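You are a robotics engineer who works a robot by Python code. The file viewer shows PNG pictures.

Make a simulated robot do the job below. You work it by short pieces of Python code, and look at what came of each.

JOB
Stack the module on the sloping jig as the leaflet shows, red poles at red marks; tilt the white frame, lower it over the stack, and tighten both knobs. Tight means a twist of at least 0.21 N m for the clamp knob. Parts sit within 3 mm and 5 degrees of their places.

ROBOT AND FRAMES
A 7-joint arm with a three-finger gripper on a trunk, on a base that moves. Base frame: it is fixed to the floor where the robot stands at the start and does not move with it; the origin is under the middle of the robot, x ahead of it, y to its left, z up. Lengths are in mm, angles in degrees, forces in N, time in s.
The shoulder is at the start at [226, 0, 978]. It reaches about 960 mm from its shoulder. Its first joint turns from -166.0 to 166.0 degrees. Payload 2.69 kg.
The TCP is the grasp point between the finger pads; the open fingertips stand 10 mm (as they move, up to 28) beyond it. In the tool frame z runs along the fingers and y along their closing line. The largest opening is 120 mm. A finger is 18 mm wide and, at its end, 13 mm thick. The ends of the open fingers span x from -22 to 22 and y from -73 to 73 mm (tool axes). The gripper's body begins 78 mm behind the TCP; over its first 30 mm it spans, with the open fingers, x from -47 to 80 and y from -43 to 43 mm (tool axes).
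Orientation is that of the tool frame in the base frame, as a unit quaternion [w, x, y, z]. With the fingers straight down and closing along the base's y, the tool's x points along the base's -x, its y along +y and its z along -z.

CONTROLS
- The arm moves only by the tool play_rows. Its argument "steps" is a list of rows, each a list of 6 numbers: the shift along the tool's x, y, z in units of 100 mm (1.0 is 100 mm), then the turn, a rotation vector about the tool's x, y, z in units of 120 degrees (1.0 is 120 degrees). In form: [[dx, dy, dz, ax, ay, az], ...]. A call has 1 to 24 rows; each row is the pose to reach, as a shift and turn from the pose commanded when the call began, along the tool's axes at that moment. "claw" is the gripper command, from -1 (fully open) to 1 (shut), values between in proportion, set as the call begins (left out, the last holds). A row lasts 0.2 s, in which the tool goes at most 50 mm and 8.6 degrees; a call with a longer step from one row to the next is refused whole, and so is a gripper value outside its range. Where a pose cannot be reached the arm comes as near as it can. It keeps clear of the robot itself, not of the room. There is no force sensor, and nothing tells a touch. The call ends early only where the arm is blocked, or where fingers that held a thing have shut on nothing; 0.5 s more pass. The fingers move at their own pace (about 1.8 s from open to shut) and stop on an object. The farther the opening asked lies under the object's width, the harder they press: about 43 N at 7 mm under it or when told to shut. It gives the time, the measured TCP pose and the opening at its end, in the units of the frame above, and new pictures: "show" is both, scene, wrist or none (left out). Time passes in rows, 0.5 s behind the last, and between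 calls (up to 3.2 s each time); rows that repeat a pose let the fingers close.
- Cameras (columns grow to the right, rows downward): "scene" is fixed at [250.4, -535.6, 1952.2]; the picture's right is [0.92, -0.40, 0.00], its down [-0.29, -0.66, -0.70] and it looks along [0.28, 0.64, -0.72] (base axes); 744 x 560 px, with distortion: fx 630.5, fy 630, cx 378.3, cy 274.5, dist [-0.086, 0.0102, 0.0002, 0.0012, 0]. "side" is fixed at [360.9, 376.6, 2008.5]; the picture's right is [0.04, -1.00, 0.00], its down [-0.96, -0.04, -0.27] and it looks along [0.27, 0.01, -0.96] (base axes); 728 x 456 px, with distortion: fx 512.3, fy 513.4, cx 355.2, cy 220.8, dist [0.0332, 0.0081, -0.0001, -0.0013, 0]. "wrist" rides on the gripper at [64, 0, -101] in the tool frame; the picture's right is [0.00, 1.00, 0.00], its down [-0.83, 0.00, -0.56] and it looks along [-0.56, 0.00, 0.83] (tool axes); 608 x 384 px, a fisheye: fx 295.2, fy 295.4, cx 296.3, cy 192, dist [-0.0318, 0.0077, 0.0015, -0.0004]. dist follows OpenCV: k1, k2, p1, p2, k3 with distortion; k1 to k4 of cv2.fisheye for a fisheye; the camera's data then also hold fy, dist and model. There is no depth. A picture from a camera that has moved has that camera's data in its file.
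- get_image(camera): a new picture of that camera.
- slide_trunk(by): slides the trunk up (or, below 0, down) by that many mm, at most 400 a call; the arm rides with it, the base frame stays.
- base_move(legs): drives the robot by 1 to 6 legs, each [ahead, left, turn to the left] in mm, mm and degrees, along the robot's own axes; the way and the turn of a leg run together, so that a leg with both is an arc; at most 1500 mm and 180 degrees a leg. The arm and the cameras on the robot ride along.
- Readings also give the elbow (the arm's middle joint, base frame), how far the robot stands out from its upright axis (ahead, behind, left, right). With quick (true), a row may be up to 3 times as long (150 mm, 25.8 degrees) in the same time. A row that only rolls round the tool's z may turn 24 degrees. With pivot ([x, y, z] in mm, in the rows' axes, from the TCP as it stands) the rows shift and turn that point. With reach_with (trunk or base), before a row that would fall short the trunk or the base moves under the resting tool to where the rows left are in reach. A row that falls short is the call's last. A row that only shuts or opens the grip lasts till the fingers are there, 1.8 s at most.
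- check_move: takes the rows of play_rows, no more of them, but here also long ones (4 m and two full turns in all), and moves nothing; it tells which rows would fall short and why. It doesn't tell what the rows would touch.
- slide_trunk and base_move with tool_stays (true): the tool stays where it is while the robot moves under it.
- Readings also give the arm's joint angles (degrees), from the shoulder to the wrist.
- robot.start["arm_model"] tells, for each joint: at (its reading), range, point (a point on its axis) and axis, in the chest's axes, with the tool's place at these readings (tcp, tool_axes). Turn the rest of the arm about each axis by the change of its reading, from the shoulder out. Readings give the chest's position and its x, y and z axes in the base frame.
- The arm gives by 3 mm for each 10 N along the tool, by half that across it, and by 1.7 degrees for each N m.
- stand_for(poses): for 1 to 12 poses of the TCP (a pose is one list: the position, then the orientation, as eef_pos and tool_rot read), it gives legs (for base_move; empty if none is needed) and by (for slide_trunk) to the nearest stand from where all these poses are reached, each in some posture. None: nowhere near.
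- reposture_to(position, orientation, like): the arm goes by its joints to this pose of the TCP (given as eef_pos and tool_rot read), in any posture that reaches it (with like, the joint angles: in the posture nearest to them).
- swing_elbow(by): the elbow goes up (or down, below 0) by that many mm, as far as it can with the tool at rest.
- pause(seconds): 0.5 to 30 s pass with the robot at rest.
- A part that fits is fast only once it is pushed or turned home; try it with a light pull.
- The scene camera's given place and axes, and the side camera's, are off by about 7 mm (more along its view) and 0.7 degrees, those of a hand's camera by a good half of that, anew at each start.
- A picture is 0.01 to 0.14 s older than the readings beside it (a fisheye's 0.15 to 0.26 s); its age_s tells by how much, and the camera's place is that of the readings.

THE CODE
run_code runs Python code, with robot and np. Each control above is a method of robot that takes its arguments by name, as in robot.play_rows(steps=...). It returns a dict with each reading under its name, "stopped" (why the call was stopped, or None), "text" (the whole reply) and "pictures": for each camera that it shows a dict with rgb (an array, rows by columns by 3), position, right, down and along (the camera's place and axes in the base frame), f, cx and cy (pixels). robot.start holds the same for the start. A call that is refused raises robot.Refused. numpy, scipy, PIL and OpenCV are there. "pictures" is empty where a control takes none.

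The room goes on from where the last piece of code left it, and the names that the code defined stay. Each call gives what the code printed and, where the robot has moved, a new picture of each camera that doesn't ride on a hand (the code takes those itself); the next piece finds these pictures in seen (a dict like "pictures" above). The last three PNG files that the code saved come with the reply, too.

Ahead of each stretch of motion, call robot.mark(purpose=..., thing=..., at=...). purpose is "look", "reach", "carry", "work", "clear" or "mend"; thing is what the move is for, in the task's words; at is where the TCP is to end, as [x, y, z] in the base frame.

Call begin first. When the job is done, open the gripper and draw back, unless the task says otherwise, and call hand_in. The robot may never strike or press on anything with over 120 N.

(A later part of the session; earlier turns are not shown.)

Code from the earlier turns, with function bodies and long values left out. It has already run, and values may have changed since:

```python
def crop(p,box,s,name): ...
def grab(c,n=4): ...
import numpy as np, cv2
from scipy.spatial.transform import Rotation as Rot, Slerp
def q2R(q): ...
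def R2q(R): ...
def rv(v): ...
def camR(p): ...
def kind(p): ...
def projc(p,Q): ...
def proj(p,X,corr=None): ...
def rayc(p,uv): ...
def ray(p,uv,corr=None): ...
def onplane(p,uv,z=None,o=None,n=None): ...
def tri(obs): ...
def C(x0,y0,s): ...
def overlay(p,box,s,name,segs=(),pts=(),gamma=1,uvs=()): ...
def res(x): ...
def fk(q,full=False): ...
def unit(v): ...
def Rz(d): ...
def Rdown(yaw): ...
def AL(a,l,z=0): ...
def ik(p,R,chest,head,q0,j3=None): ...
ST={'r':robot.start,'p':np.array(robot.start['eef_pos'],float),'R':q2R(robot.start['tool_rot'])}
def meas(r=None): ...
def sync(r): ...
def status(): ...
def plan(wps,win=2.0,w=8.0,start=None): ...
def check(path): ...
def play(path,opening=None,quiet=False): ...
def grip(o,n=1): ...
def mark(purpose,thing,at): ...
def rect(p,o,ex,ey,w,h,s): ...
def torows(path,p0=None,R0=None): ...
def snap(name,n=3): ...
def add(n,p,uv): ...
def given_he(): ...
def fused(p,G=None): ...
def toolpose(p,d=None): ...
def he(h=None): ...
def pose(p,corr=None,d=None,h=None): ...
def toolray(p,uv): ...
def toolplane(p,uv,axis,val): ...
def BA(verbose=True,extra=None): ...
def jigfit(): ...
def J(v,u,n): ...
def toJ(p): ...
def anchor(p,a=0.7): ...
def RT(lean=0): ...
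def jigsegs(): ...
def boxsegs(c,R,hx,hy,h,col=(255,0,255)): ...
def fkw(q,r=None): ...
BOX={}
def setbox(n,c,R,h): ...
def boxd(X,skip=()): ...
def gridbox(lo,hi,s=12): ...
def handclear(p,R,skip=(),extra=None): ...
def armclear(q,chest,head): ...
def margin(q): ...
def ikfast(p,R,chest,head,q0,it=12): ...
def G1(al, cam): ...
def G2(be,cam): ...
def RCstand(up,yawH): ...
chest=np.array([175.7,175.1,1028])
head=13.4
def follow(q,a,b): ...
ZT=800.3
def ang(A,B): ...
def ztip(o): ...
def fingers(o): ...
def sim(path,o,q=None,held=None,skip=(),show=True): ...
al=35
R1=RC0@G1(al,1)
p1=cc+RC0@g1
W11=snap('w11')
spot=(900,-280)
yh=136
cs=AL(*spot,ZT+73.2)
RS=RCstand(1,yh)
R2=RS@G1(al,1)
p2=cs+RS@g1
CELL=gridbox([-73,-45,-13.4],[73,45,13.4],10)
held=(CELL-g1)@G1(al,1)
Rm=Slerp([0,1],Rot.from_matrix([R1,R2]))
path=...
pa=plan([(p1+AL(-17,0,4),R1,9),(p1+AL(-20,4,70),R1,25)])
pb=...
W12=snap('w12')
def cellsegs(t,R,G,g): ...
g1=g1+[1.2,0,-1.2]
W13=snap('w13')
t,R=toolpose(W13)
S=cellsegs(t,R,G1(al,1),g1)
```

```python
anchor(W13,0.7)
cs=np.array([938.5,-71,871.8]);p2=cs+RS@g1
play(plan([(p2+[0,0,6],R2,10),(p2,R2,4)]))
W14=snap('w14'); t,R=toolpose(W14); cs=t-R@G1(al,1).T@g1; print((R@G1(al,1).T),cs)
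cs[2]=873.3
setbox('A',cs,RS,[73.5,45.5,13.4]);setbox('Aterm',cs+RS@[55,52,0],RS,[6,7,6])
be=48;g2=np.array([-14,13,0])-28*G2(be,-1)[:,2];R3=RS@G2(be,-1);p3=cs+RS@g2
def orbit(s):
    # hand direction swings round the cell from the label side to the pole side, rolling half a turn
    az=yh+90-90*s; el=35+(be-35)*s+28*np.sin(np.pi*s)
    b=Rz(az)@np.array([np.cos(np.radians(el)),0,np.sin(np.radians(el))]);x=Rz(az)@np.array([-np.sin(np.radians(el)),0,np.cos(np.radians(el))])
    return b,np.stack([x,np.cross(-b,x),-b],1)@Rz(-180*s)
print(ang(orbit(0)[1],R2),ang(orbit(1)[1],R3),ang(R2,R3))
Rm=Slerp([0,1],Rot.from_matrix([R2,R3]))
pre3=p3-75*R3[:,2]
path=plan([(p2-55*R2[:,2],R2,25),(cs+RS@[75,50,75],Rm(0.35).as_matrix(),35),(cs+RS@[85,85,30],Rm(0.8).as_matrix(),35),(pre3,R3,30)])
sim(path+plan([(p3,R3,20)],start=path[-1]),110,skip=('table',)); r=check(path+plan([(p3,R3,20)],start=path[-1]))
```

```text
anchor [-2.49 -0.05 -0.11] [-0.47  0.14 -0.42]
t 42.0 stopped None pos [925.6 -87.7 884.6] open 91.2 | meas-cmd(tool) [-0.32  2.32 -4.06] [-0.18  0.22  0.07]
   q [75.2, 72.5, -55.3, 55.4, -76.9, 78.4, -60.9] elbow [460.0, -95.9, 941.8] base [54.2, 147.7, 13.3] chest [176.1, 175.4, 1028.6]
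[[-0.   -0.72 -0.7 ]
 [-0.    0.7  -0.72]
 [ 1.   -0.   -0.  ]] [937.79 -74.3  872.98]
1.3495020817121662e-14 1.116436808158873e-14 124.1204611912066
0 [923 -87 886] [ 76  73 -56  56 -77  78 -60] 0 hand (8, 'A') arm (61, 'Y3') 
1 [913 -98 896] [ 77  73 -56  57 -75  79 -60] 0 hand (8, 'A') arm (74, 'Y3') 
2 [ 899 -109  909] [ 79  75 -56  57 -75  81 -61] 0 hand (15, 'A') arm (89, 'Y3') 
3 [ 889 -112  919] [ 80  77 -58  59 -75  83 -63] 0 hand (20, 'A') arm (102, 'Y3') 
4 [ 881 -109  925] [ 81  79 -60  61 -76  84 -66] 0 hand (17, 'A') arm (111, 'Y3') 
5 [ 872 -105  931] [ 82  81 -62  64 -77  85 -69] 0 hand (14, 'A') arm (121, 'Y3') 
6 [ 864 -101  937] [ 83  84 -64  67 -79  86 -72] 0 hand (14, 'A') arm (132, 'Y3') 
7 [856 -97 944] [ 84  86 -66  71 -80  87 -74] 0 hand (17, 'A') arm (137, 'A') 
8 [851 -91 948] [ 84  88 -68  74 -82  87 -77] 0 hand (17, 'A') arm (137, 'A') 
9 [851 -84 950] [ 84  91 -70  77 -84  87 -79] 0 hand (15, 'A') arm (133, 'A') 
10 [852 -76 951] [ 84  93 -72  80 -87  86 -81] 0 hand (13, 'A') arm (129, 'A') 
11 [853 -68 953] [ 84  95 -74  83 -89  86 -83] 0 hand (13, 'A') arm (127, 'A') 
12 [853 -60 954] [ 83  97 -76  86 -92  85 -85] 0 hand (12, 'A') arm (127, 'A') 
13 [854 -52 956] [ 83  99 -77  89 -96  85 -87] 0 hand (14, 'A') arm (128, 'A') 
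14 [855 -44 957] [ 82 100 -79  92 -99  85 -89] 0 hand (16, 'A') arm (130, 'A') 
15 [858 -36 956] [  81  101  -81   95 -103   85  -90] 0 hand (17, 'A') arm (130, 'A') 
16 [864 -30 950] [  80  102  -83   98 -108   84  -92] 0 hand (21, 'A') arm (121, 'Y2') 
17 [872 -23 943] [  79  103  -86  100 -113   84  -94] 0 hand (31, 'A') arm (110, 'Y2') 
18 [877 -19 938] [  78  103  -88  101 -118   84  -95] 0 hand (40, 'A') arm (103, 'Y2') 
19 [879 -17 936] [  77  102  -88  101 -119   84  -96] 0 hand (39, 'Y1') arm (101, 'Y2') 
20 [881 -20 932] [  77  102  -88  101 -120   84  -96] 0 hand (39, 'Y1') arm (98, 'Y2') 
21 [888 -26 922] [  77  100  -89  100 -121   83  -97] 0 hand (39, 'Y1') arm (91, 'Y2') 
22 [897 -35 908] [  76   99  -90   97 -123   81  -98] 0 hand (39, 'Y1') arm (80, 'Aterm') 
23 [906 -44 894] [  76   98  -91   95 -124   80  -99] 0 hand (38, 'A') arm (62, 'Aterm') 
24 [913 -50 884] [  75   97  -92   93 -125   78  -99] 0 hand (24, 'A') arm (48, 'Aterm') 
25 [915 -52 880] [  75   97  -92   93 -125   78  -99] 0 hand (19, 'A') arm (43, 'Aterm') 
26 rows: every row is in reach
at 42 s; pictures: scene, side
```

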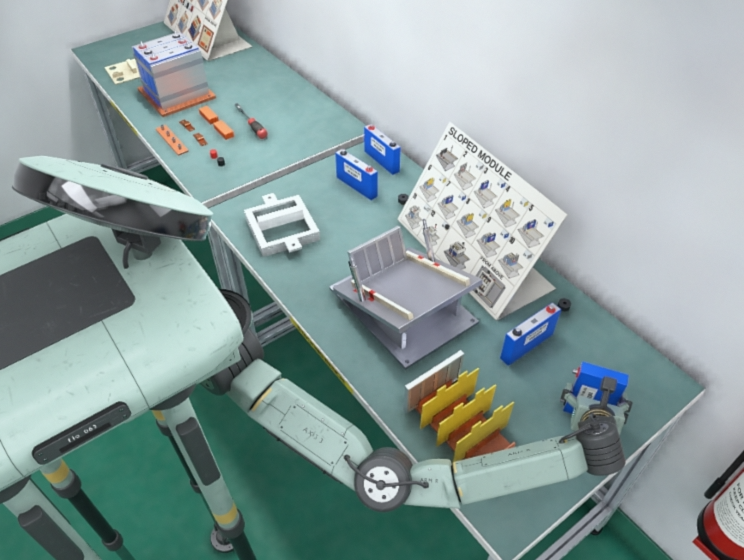

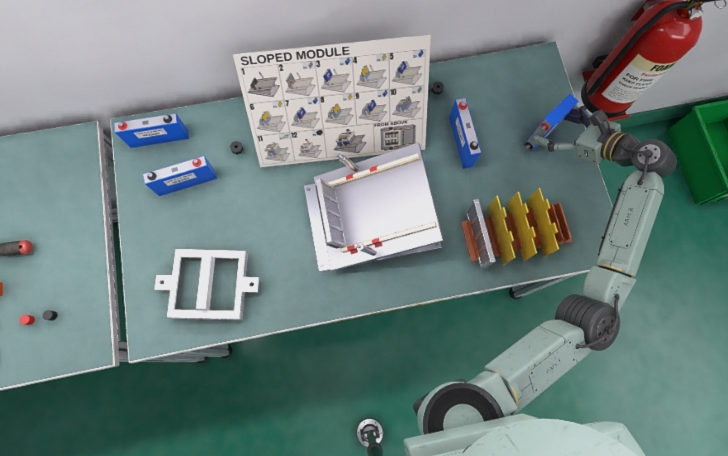

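```python
grip(116)
pa=plan([(p2-62*R2[:,2],R2,22),(cs+RS@[90,55,85],Rm(0.35).as_matrix(),35),(cs+RS@[95,75,60],Rm(0.6).as_matrix(),35)])
play(pa)
W15=snap('w15'); S=boxsegs(cs+RS[:,2]*13.4,RS@np.diag([1,-1,-1]),73.5,45.5,26.8); overlay(W15,(0,0,608,384),2.2,'a.png',S)
pb=plan([(pre3,R3,30)])
sim(pb+plan([(p3,R3,20)],start=pb[-1]),56,skip=('table',));
```

```text
t 43.5 stopped None pos [926.1 -87.3 883.6] open 115.5 | meas-cmd(tool) [-0.77  2.4  -2.97] [-0.09  0.26  0.12]
   q [75.0, 72.6, -55.4, 55.0, -76.9, 78.4, -61.1] elbow [464.8, -97.3, 937.6] base [54.2, 147.7, 13.3] chest [175.5, 175.5, 1028.7]
t 47.0 stopped None pos [839.8 -68.9 968.9] open 115.5 | meas-cmd(tool) [-3.11 -2.63 -1.36] [-0.53  0.25  0.06]
   q [83.4, 91.7, -67.8, 86.1, -95.9, 92.0, -85.5] elbow [430.2, -127.6, 1051.8] base [54.2, 147.7, 13.3] chest [175.5, 175.5, 1028.7]
0 [843 -64 967] [ 83  93 -70  87 -96  91 -86] 0 hand (11, 'A') arm (143, 'A') 
1 [847 -59 964] [ 83  95 -72  88 -97  90 -87] 0 hand (7, 'A') arm (138, 'A') 
2 [852 -52 959] [  82   96  -75   90 -100   88  -89] 0 hand (3, 'A') arm (132, 'A') 
3 [858 -45 954] [  81   98  -77   93 -104   87  -90] 0 hand (-1, 'A') arm (127, 'A') 
4 [863 -38 950] [  80   99  -80   95 -107   86  -92] 0 hand (-4, 'A') arm (123, 'A') 
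5 [869 -31 945] [  79  100  -83   97 -111   86  -93] 0 hand (-2, 'A') arm (116, 'Y2') 
6 [874 -24 940] [  78  101  -85   99 -116   85  -95] 0 hand (5, 'A') arm (108, 'Y2') 
7 [878 -19 937] [  77  101  -87  101 -119   85  -96] 0 hand (12, 'A') arm (102, 'Y2') 
8 [879 -17 936] [  77  101  -87  101 -120   85  -96] 0 hand (15, 'A') arm (101, 'Y2') 
9 [881 -20 932] [  77  101  -88  101 -120   85  -97] 0 hand (15, 'A') arm (98, 'Y2') 
10 [888 -26 922] [  77  100  -88   99 -122   83  -97] 0 hand (15, 'A') arm (91, 'Y2') 
11 [897 -35 908] [  76   99  -90   97 -123   82  -98] 0 hand (15, 'A') arm (80, 'Aterm') 
12 [906 -44 894] [  75   97  -91   95 -124   80  -99] 0 hand (15, 'A') arm (62, 'Aterm') 
13 [913 -50 884] [  75   97  -92   93 -125   79  -99] 0 hand (15, 'A') arm (48, 'Aterm') 
14 [915 -52 880] [  75   96  -92   93 -125   78 -100] 0 hand (15, 'A') arm (43, 'Aterm')
at 47 s; pictures: scene, side, a.png
```

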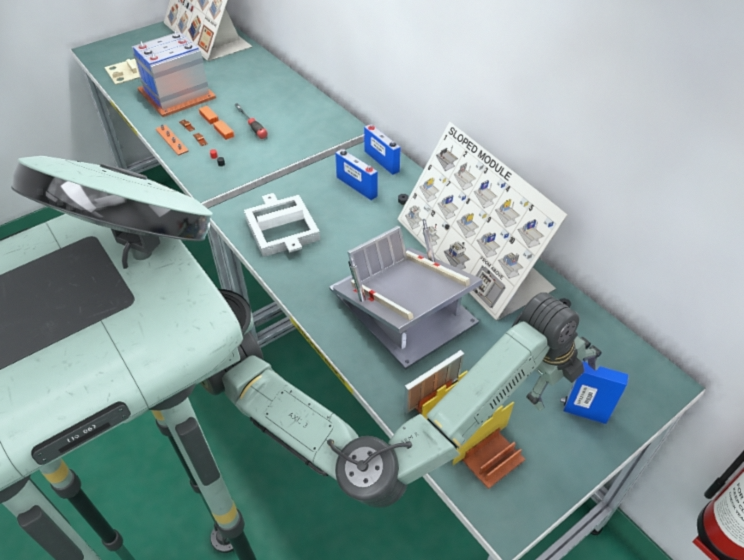

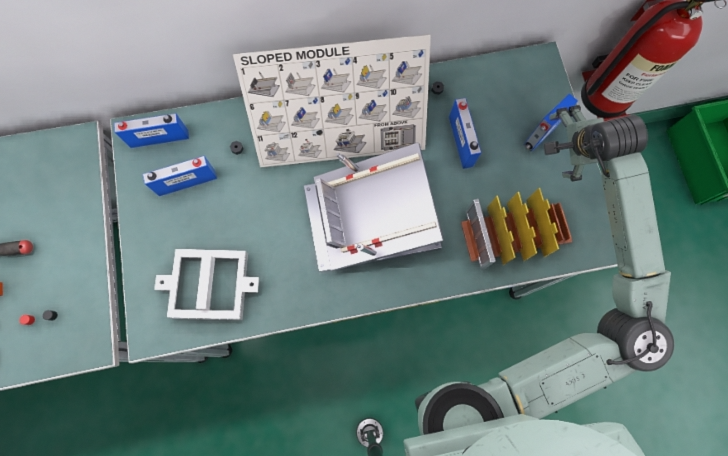

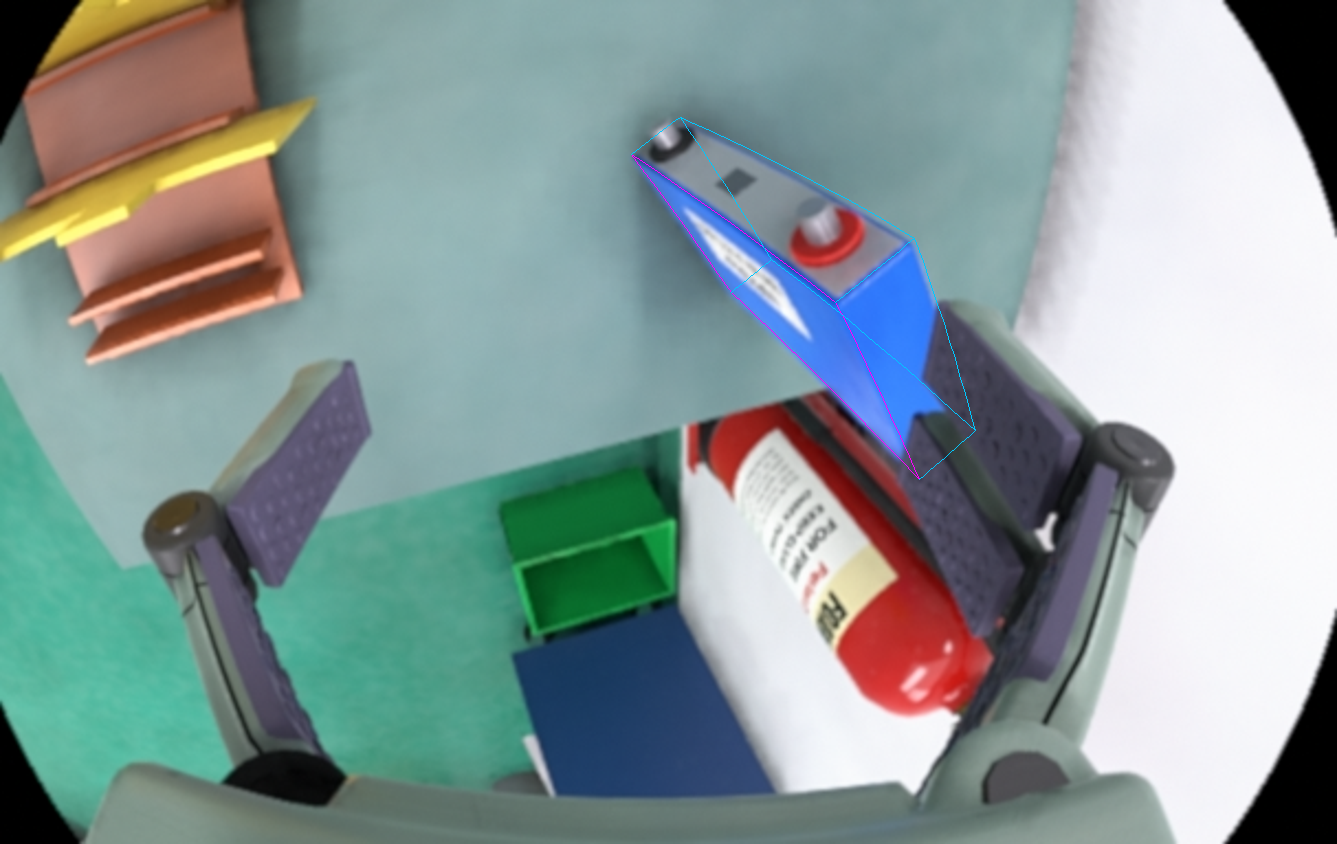

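```python
anchor(W15,0.6)
pre3=p3-95*R3[:,2]
pb=plan([(p3-118*R3[:,2],Rm(0.93).as_matrix(),30),(pre3,R3,25)])
sim(pb,116,skip=('table',))
play(pb)
W16=snap('w16'); tips=[p3+R3@[x,y,28] for x,y in [(-9,-14),(9,-14),(-22,14),(22,14)]]; overlay(W16,(0,0,608,384),2.2,'a.png',S,tips)
sim(plan([(p3,R3,20)]),58,skip=('A','Aterm'));
```

```text
anchor [-1.84 -3.    0.91] [ 0.35 -0.43  0.12]
0 [842 -64 969] [ 83  93 -69  87 -96  91 -86] 0 hand (31, 'A') arm (145, 'A') 
1 [844 -56 969] [ 83  95 -71  89 -97  90 -86] 0 hand (30, 'A') arm (144, 'A') 
2 [847 -44 968] [ 82  97 -74  92 -99  89 -88] 0 hand (31, 'A') arm (144, 'A') 
3 [850 -31 968] [  81   99  -76   95 -102   89  -89] 0 hand (34, 'A') arm (144, 'Y2') 
4 [853 -19 968] [  80  101  -78   98 -105   88  -90] 0 hand (41, 'A') arm (140, 'Y2') 
5 [856  -7 967] [  79  102  -81  100 -109   88  -91] 0 hand (46, 'Y3') arm (136, 'Y2') 
6 [862  -3 962] [  78  103  -83  102 -113   88  -93] 0 hand (52, 'Y3') arm (126, 'Y1') 
7 [867  -6 954] [  78  103  -85  103 -117   87  -95] 0 hand (48, 'Y1') arm (116, 'Y1') 
8 [869  -8 951] [  78  103  -86  103 -118   87  -95] 0 hand (43, 'Y1') arm (111, 'Y1') 
t 49.2 stopped None pos [869.3  -9.5 951.3] open 115.5 | meas-cmd(tool) [-1.15 -0.97  0.24] [-0.2   0.1  -0.18]
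   q [77.5, 100.6, -84.0, 103.1, -119.9, 88.4, -96.9] elbow [455.5, -99.8, 1097.5] base [54.2, 147.7, 13.3] chest [175.9, 175.4, 1029.0]
0 [872 -10 947] [  77  100  -85  103 -120   88  -97] 0 hand (41, 'Y1') arm (109, 'Y1') 
1 [878 -17 937] [  77  100  -86  102 -121   86  -97] 0 hand (39, 'Y1') arm (101, 'Y2') 
2 [887 -26 923] [  77   99  -87  100 -122   85  -98] 0 hand (39, 'Y1') arm (91, 'Y2') 
3 [897 -35 908] [  76   98  -89   97 -124   83  -98] 0 hand (39, 'Y1') arm (81, 'Aterm') 
4 [906 -44 894] [  76   97  -90   95 -125   81  -99] 0 hand (39, 'Y1') arm (62, 'Aterm') 
5 [913 -50 884] [  75   96  -91   93 -125   79 -100] 0 hand (39, 'Y1') arm (48, 'Aterm') 
6 [915 -52 880] [  75   96  -92   93 -126   79 -100] 0 hand (39, 'Y1') arm (43, 'Aterm')
at 49 s; pictures: scene, side, a.png
```

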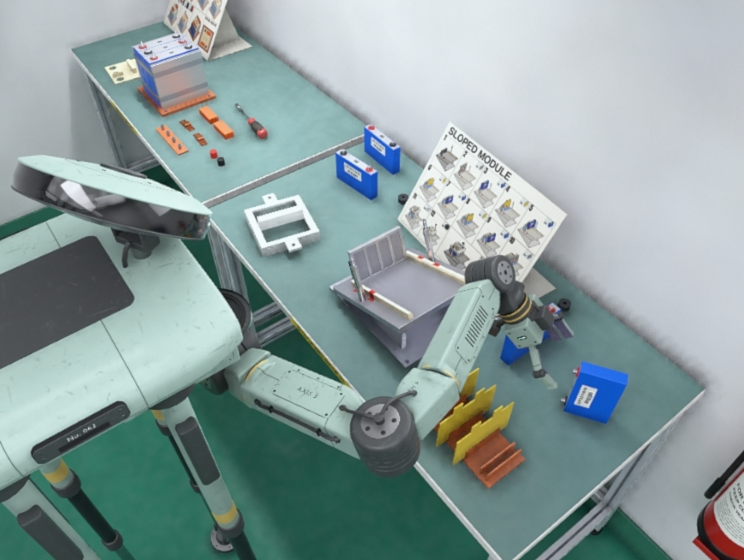

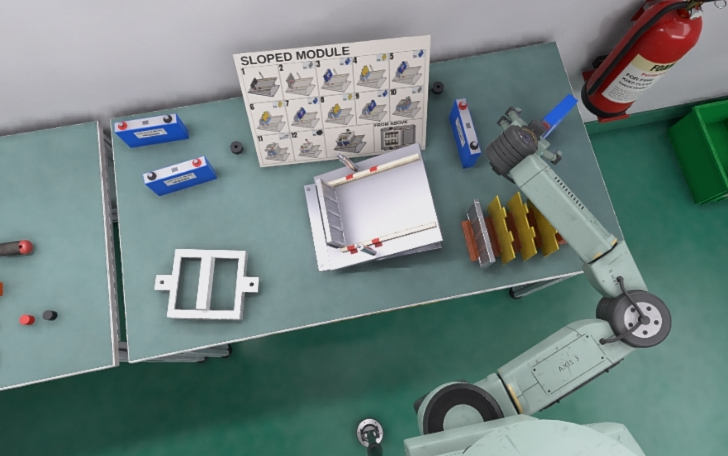

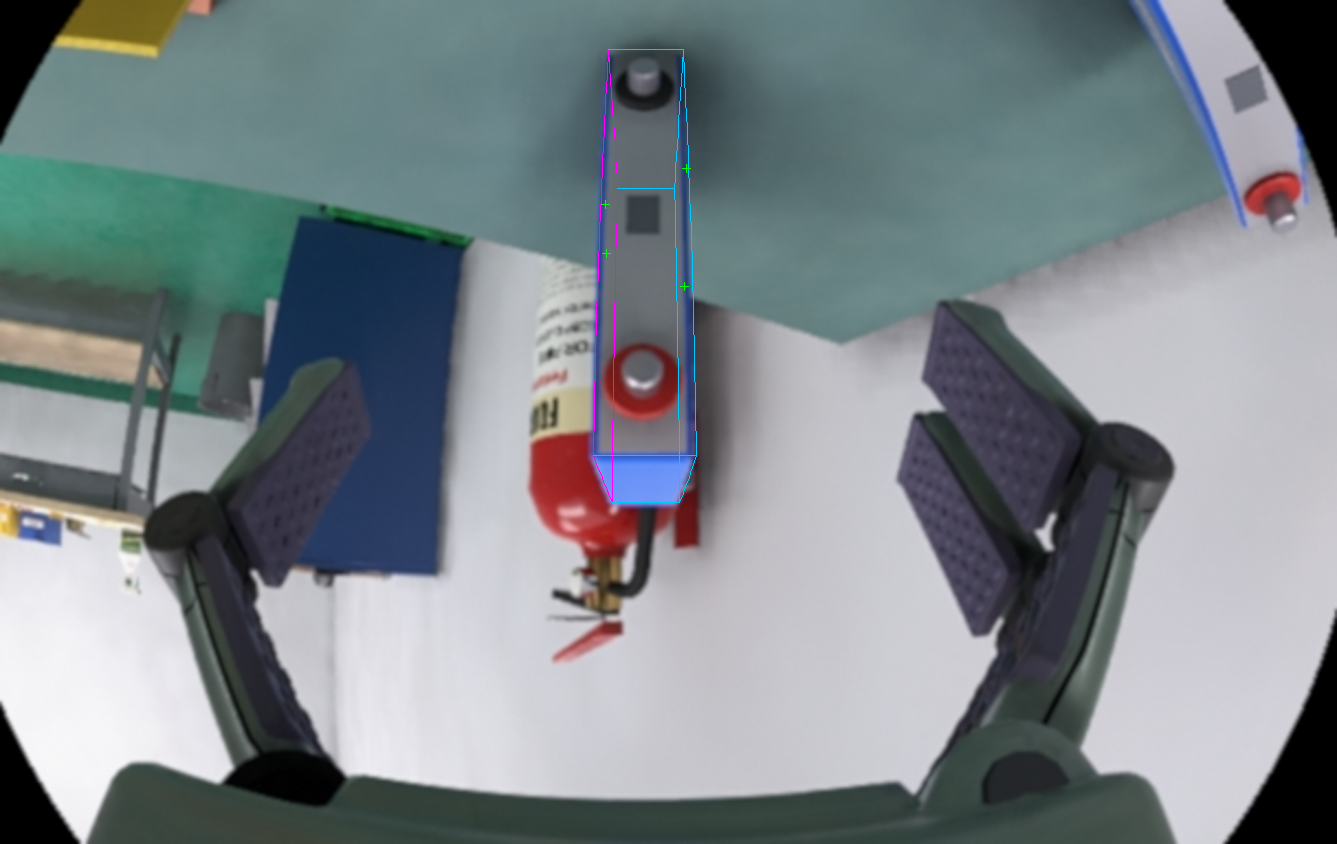

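```python
anchor(W16,0.7)
p3=p3-0.6*R3[:,1]
play(plan([(p3,R3,20)]),46)
W17=snap('w17'); overlay(W17,(0,0,608,384),2.2,'a.png',S)
```

```text
anchor [-0.3  -0.57  1.03] [0.06 0.12 0.24]
t 51.1 stopped None pos [916.6 -54.8 880.7] open 45.6 | meas-cmd(tool) [-2.58 -0.09  1.53] [-0.03 -0.08  0.07]
   q [74.8, 94.6, -90.5, 92.3, -126.5, 79.3, -101.0] elbow [473.8, -100.4, 1056.8] base [54.2, 147.7, 13.3] chest [175.1, 175.7, 1028.6]
at 51 s; pictures: scene, side, a.png
```

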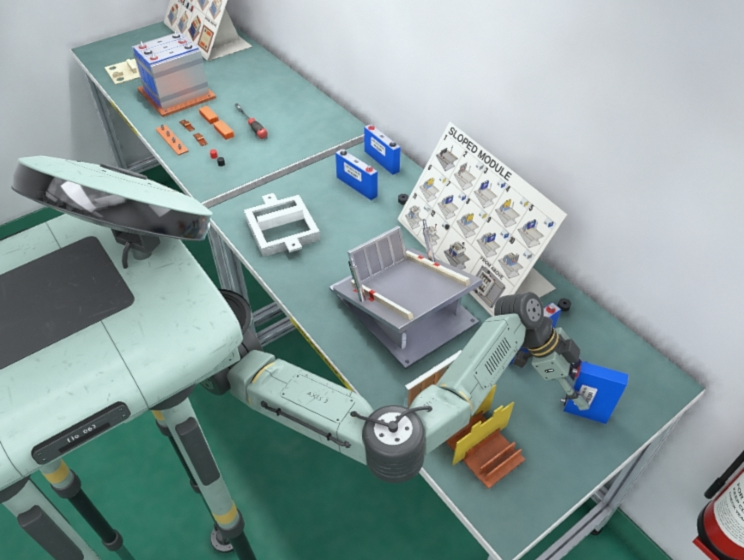

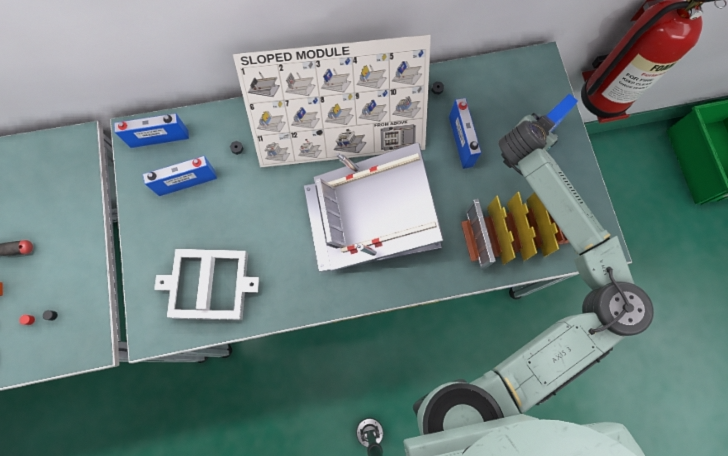

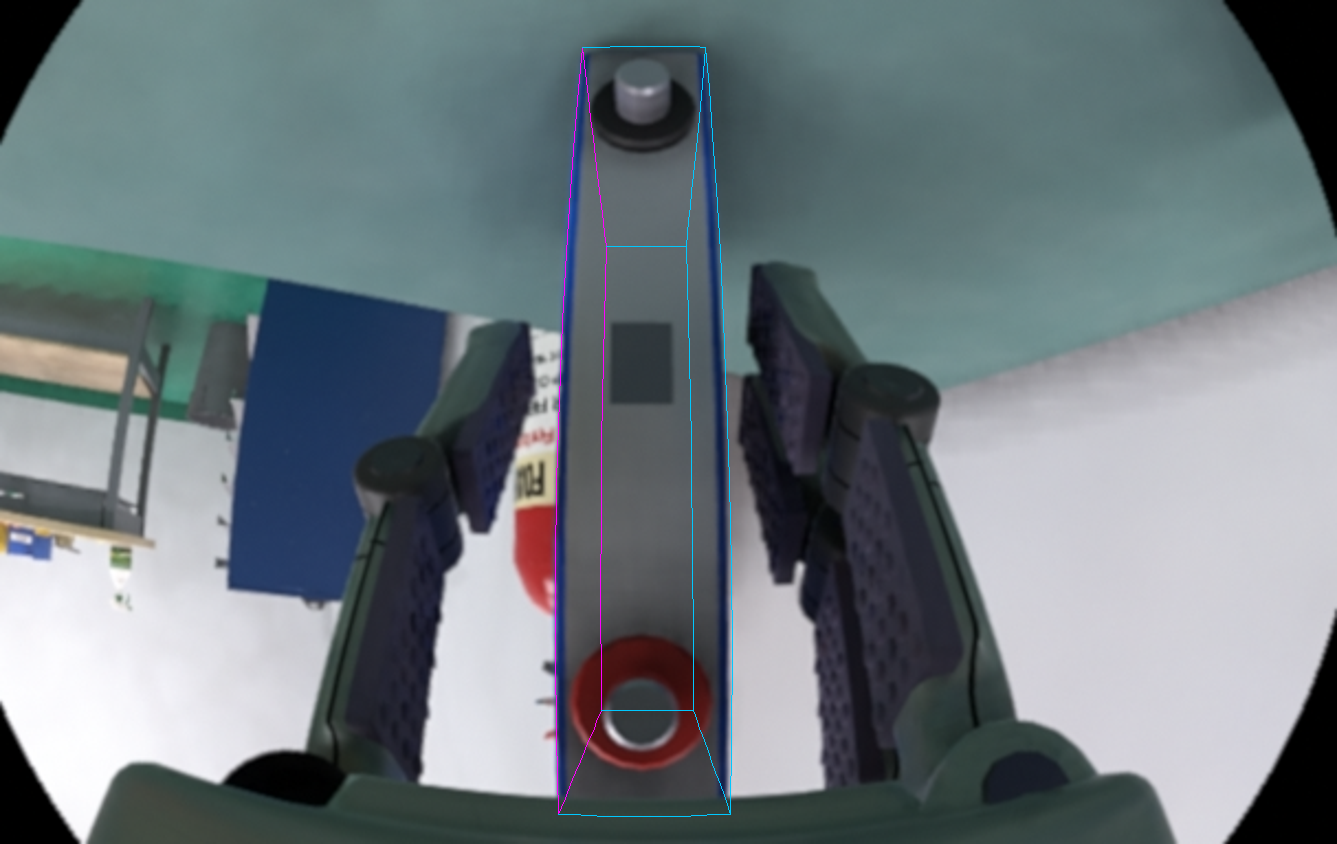

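```python
grip(18)
W18=snap('w18'); overlay(W18,(0,0,608,384),2.2,'a.png',S)
BOX.pop('A');BOX.pop('Aterm')
t,R=toolpose(W18);t17,_=toolpose(W17); g2m=RS.T@((t+t17)/2-cs); print(g2,g2m); g2m[2]=0
def RCup(yawL):
    L=Rz(yawL)[:,0];H=np.array([0,0,1.]);return np.stack([L,H,np.cross(L,H)],1)
RU=RCup(205);cu=AL(900,-265,799.7+45.5);R4=RU@G2(be,-1);p4=cu+RU@g2m
held=(CELL-g2m)@G2(be,-1); print(ang(R3,R4))
Rm=Slerp([0,1],Rot.from_matrix([R3,R4]))
path=plan([(p3+[0,0,38],R3,20),((p3+p4)/2+[0,0,55],Rm(0.5).as_matrix(),30),(p4+[0,0,28],R4,30)])
sim(path+plan([(p4,R4,10)],start=path[-1]),27,held=held); r=check(path+plan([(p4,R4,10)],start=path[-1]))
```

```text
t 52.0 stopped None pos [917.  -54.4 880.7] open 27.2 | meas-cmd(tool) [-2.59  0.47  1.54] [-0.03 -0.08  0.07]
   q [74.8, 94.6, -90.5, 92.2, -126.5, 79.3, -101.0] elbow [475.4, -100.7, 1057.6] base [54.2, 147.7, 13.3] chest [175.1, 175.7, 1028.6]
[ 6.81 31.74  0.  ] [ 7.46 30.08  0.37]
132.7799088175376
0 [915 -53 885] [  75   95  -90   93 -126   80 -101] 0 hand (42, 'Y1') arm (77, 'Y2') (4, 'table')
1 [915 -53 899] [  75   96  -90   92 -124   80 -101] 0 hand (45, 'D') arm (87, 'Y2') (18, 'table')
2 [915 -53 914] [  75   97  -88   91 -122   81 -101] 0 hand (48, 'D') arm (99, 'Y2') (31, 'table')
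3 [915 -53 920] [  74   97  -86   89 -120   82  -99] 0 hand (50, 'D') arm (108, 'Y3') (34, 'table')
4 [916 -53 922] [  74   96  -84   87 -117   83  -95] 0 hand (56, 'D') arm (114, 'Y3') (30, 'table')
5 [917 -54 923] [  73   96  -82   84 -114   83  -91] 0 hand (66, 'D') arm (119, 'Y3') (28, 'table')
6 [918 -54 925] [  73   95  -80   82 -111   84  -87] 0 hand (74, 'D') arm (123, 'Y3') (26, 'table')
7 [919 -55 927] [  73   94  -79   80 -108   84  -83] 0 hand (82, 'D') arm (127, 'Y3') (25, 'table')
8 [920 -55 928] [  73   93  -77   78 -106   84  -79] 0 hand (91, 'table') arm (130, 'Y3') (24, 'table')
9 [921 -55 930] [  73   93  -76   76 -103   83  -75] 0 hand (93, 'table') arm (128, 'Y3') (25, 'table')
10 [922 -56 931] [  74   92  -74   75 -101   83  -70] 0 hand (95, 'table') arm (126, 'Y3') (25, 'table')
11 [923 -56 931] [ 74  91 -73  74 -99  82 -66] 0 hand (93, 'table') arm (123, 'Y3') (25, 'table')
12 [924 -56 927] [ 75  89 -72  73 -97  80 -61] 0 hand (90, 'table') arm (117, 'Y3') (23, 'table')
13 [924 -57 924] [ 76  88 -71  73 -96  79 -56] 0 hand (86, 'table') arm (111, 'Y3') (22, 'table')
14 [925 -57 920] [ 77  86 -70  74 -94  77 -51] 0 hand (84, 'table') arm (105, 'Y3') (21, 'table')
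15 [926 -57 917] [ 78  84 -69  74 -93  75 -45] 0 hand (82, 'table') arm (98, 'Y3') (21, 'table')
16 [927 -58 914] [ 79  82 -68  75 -92  73 -40] 0 hand (78, 'Y3') arm (91, 'Y3') (22, 'table')
17 [928 -58 910] [ 80  80 -68  76 -92  70 -34] 0 hand (72, 'Y3') arm (85, 'Y3') (24, 'table')
18 [929 -59 907] [ 82  78 -67  78 -92  67 -29] 0 hand (65, 'Y3') arm (77, 'Y3') (26, 'table')
19 [930 -59 904] [ 83  76 -67  79 -92  65 -24] 0 hand (61, 'Y3') arm (71, 'Y3') (27, 'table')
20 [930 -59 903] [ 83  76 -67  79 -92  64 -23] 0 hand (59, 'Y3') arm (70, 'Y3') (28, 'table')
21 [930 -59 901] [ 83  76 -67  79 -91  64 -23] 0 hand (58, 'Y3') arm (69, 'Y3') (25, 'table')
22 [930 -59 894] [ 83  75 -68  79 -92  63 -23] 0 hand (55, 'Y3') arm (65, 'Y3') (19, 'table')
23 [930 -59 885] [ 83  75 -69  79 -92  63 -23] 0 hand (49, 'table') arm (60, 'Y3') (9, 'table')
24 [930 -59 878] [ 84  74 -69  79 -92  62 -24] 0 hand (42, 'table') arm (55, 'Y3') (2, 'table')
25 [930 -59 875] [ 84  74 -69  79 -92  62 -24] 0 hand (40, 'table') arm (54, 'Y3') (0, 'table')
26 rows: every row is in reach
at 52 s; pictures: scene, side, a.png
```

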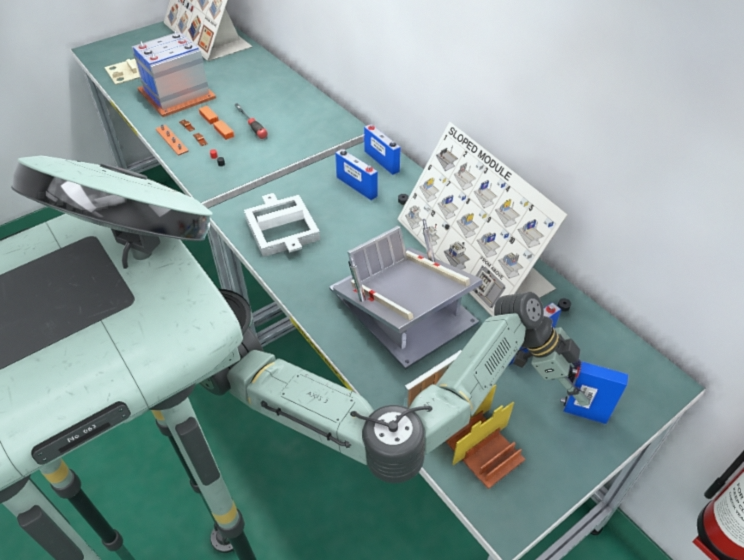

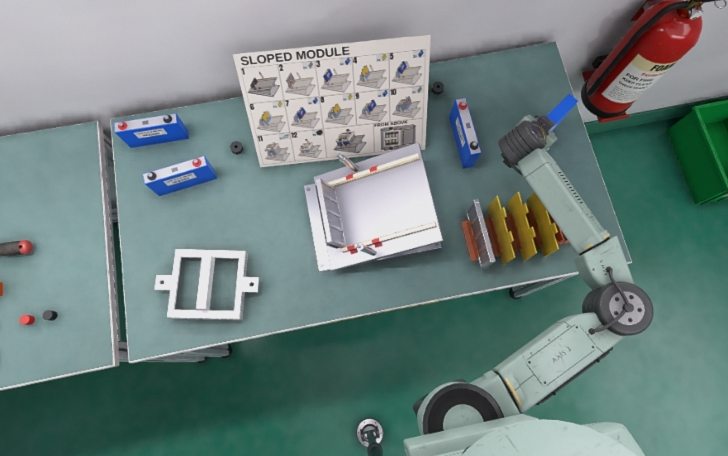

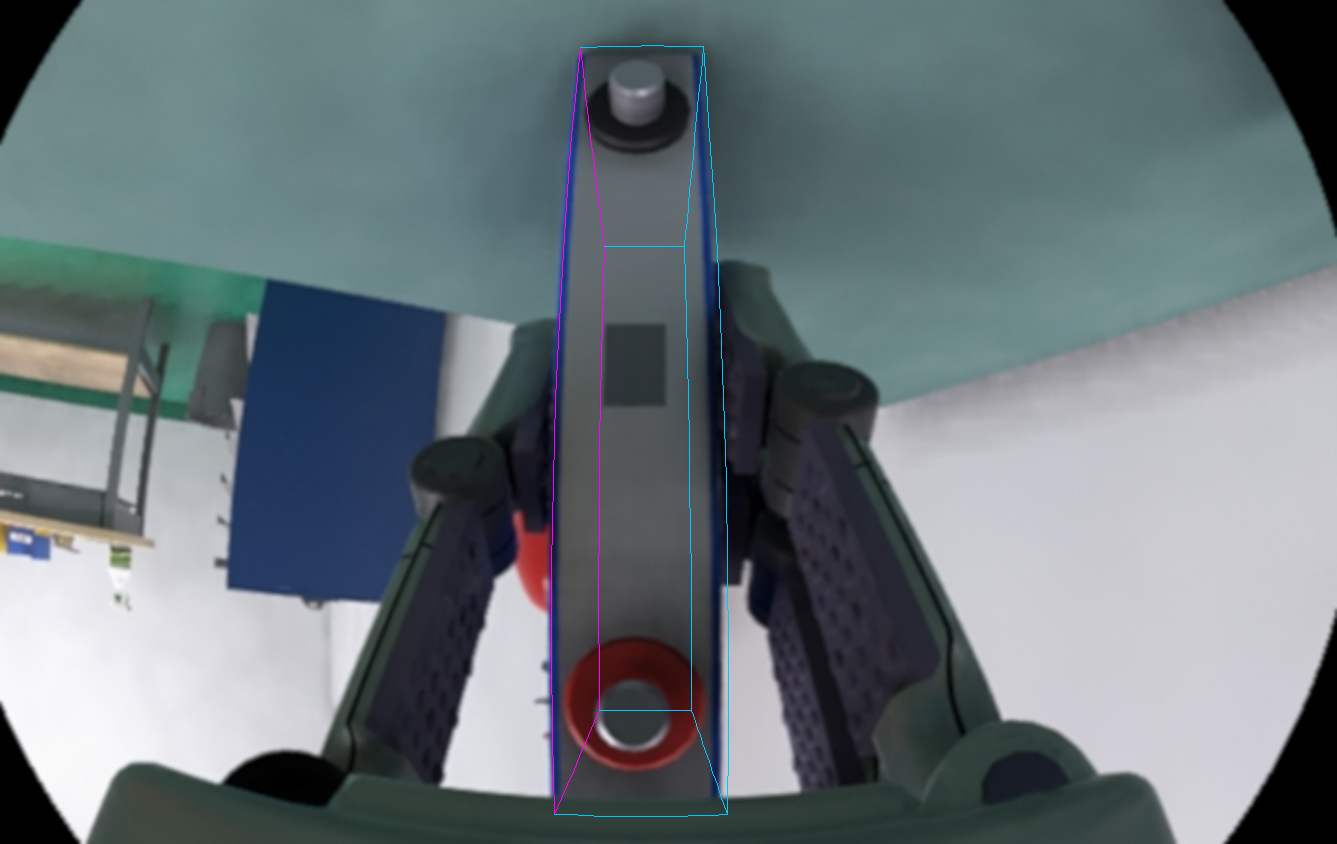

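```python
mark('mend','tipped cell',p4)
play(path)
W19=snap('w19'); t,R=toolpose(W19); g2m=g2m+[-0.7,-0.3,0]; S=cellsegs(t,R,G2(be,-1),g2m)
print((R@G2(be,-1).T).round(3).tolist(),t-R@G2(be,-1).T@g2m)
overlay(W19,(0,0,608,384),2.2,'a.png',S);overlay(grab('scene'),(490,290,680,460),6,'b.png',S);overlay(grab('side'),(480,70,660,200),6,'c.png',S)
```

```text
t 56.7 stopped None pos [931.  -60.1 903.4] open 27.2 | meas-cmd(tool) [0.49 1.6  0.36] [-0.34 -0.08 -0.06]
   q [79.3, 69.5, -56.8, 79.2, -100.6, 71.5, -23.3] elbow [440.1, -103.0, 919.8] base [54.2, 147.7, 13.3] chest [175.6, 175.7, 1026.8]
[[-0.908, -0.002, -0.419], [-0.419, 0.005, 0.908], [0.001, 1.0, -0.005]] [936.69 -57.36 873.24]
at 57 s; pictures: scene, side, a.png, b.png, c.png
```

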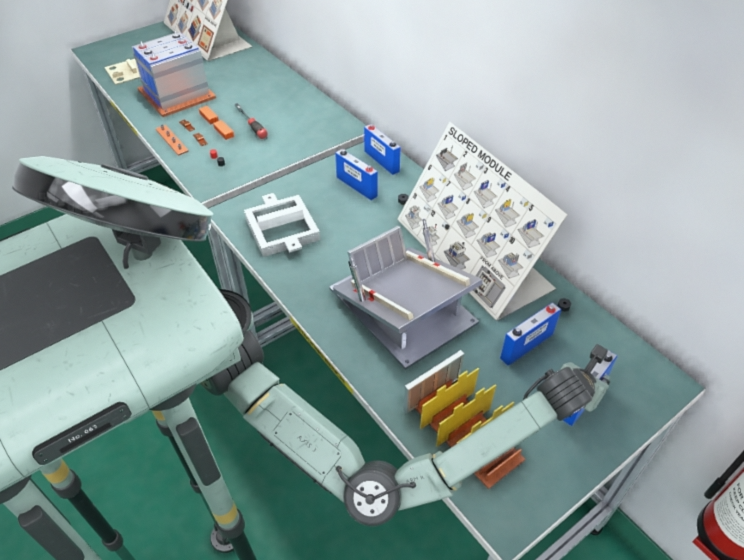

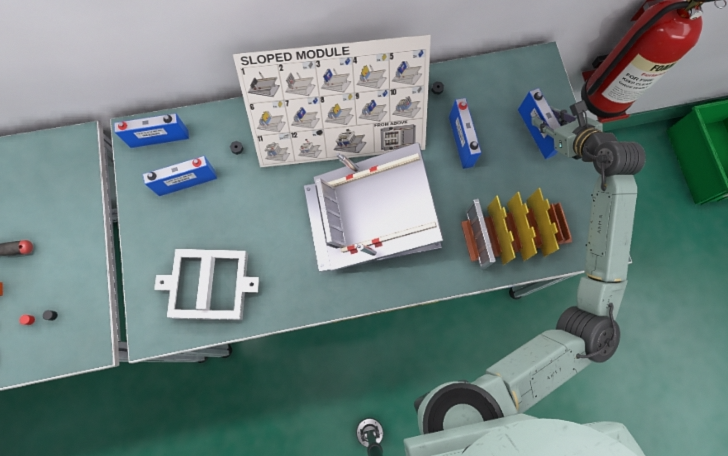

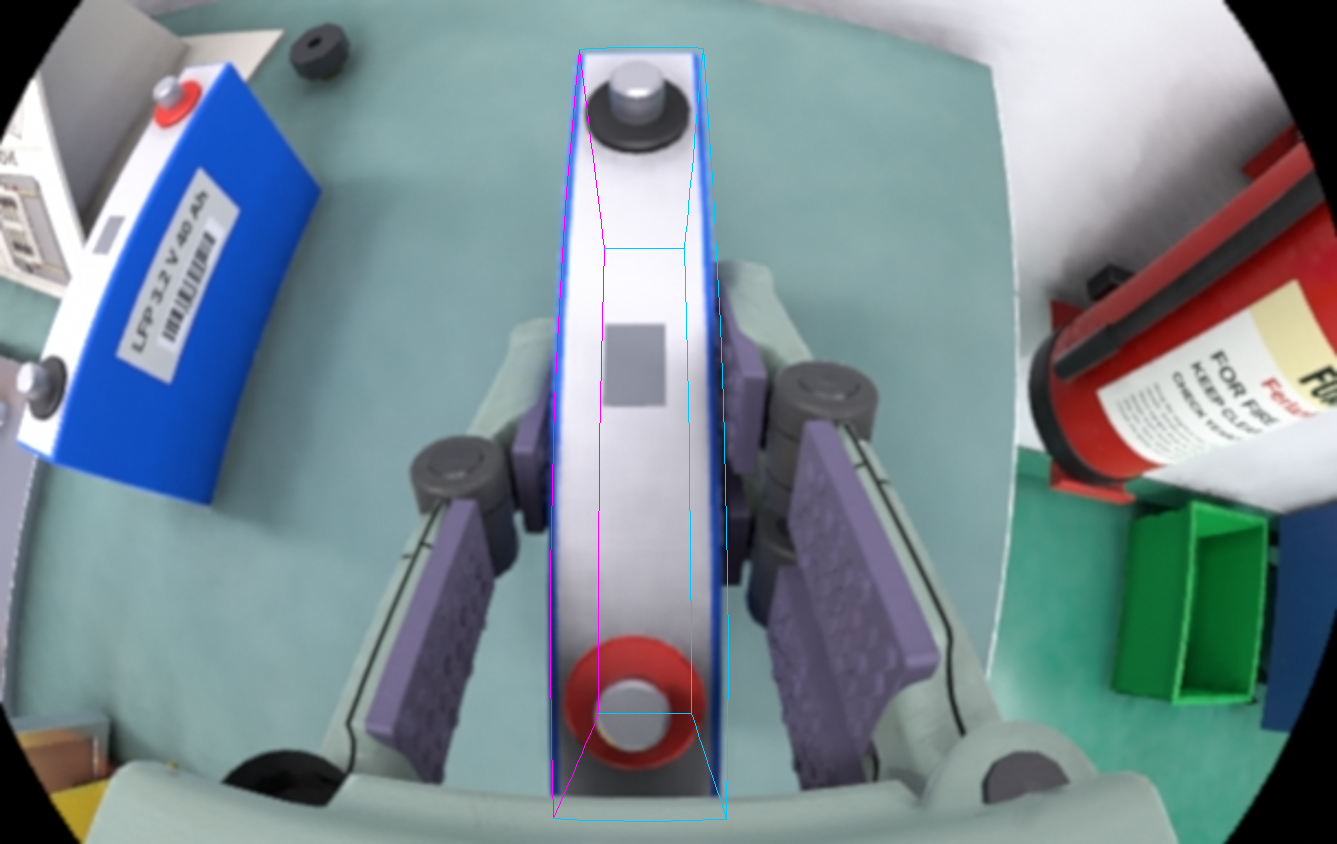

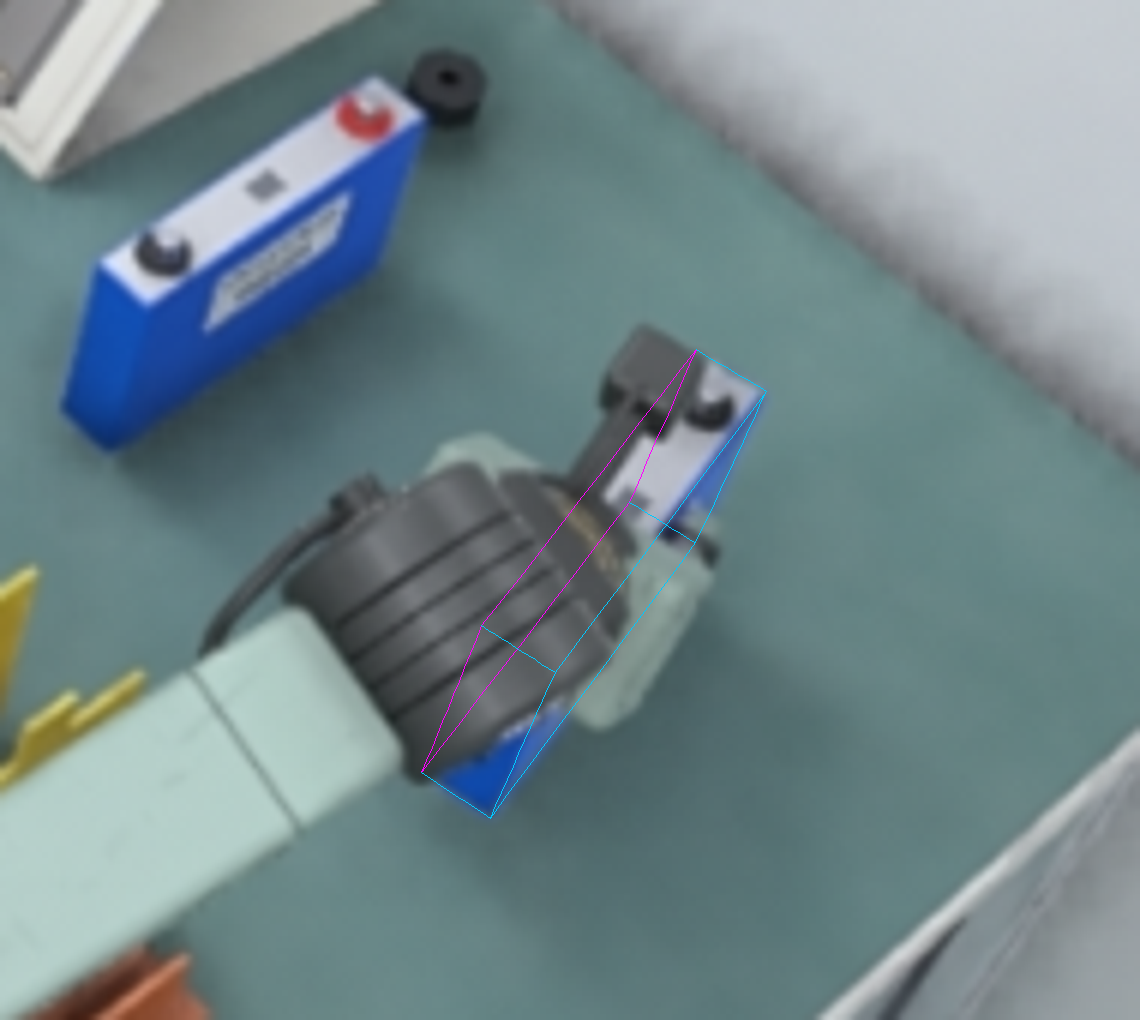

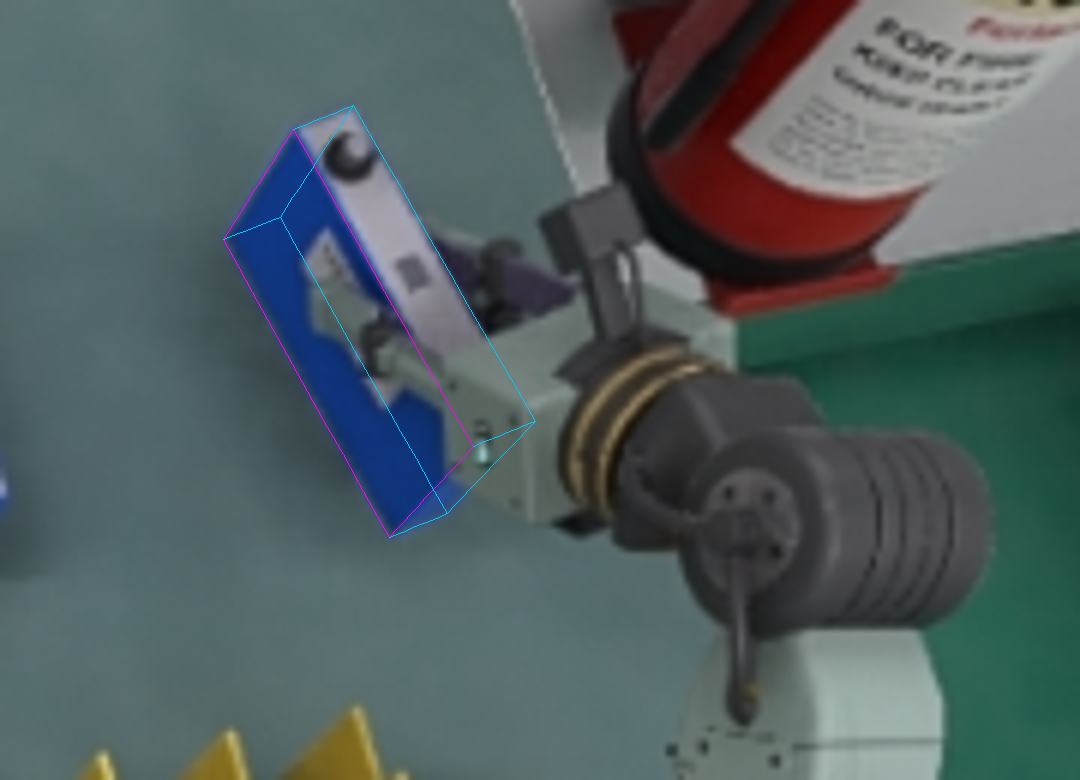

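```python
print(armclear(np.array(ST['r']['joint angles']),chest,head))
anchor(W19,0.6)
cu=AL(872,-262,799.3+45.5);p4=cu+RU@g2m
pa=plan([(p4+[0,0,8],R4,15),(p4,R4,4)])
g3=np.array([0,45.5+5.5,0]);R5=RU@G2(0,-1);p5=cu+RU@g3+[0,0,0.5]
pb=plan([(p5,R5,20)],start=pa[-1])
sim(pa+pb,46); r=check(pa+pb)
q,e,el=ik(p4,R4,chest,head,np.array(ST['r']['joint angles']),j3=-52);print(q,el,armclear(q,chest,head))
```

```text
(49, 'Y3')
anchor [ 0.72 -1.13 -0.25] [-0.3  -0.09 -0.23]
0 [928 -60 901] [  80   70  -58   80 -100   71  -23] 0 hand (57, 'Y3') arm (48, 'Y3') 
1 [920 -60 896] [  82   69  -59   81 -100   71  -23] 0 hand (50, 'Y3') arm (49, 'Y3') 
2 [910 -61 888] [ 83  68 -60  84 -99  71 -23] 0 hand (42, 'Y3') arm (48, 'Y3') 
3 [904 -62 882] [ 85  67 -61  85 -99  70 -23] 0 hand (38, 'Y3') arm (48, 'Y3') 
4 [902 -62 878] [ 85  67 -62  85 -99  69 -23] 0 hand (38, 'Y3') arm (47, 'Y3') 
5 [902 -62 875] [ 86  68 -62  85 -99  69 -23] 0 hand (38, 'Y3') arm (47, 'Y3') 
6 [902 -62 875] [ 86  68 -63  85 -98  68 -23] 0 hand (38, 'Y3') arm (47, 'Y3') 
7 [903 -62 876] [ 85  70 -64  84 -98  69 -22] 0 hand (38, 'Y3') arm (51, 'Y3') 
8 [903 -62 878] [ 83  74 -65  82 -97  73 -20] 0 hand (41, 'Y3') arm (63, 'Y3') 
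9 [905 -61 882] [ 80  79 -67  77 -96  79 -19] 0 hand (47, 'table') arm (76, 'Y3') 
10 [906 -61 885] [ 76  84 -70  71 -95  84 -18] 0 hand (51, 'table') arm (89, 'Y3') 
11 [907 -60 889] [ 71  89 -73  64 -93  89 -19] 0 hand (57, 'table') arm (102, 'Y3') 
12 [908 -60 893] [ 65  93 -77  55 -92  95 -21] 0 hand (62, 'table') arm (100, 'Y2') 
13 [908 -59 895] [ 60  95 -81  47 -92  99 -24] 0 hand (67, 'table') arm (98, 'Y2') 
14 [909 -59 896] [ 58  96 -83  44 -91 100 -25] 0 hand (69, 'table') arm (99, 'Y2') 
15 rows: every row is in reach
[  81.01   60.92  -52.     85.27 -106.55   76.21  -24.69] [422.48 -91.84 872.06] (27, 'Y3')
at 57 s; pictures: scene, side
```

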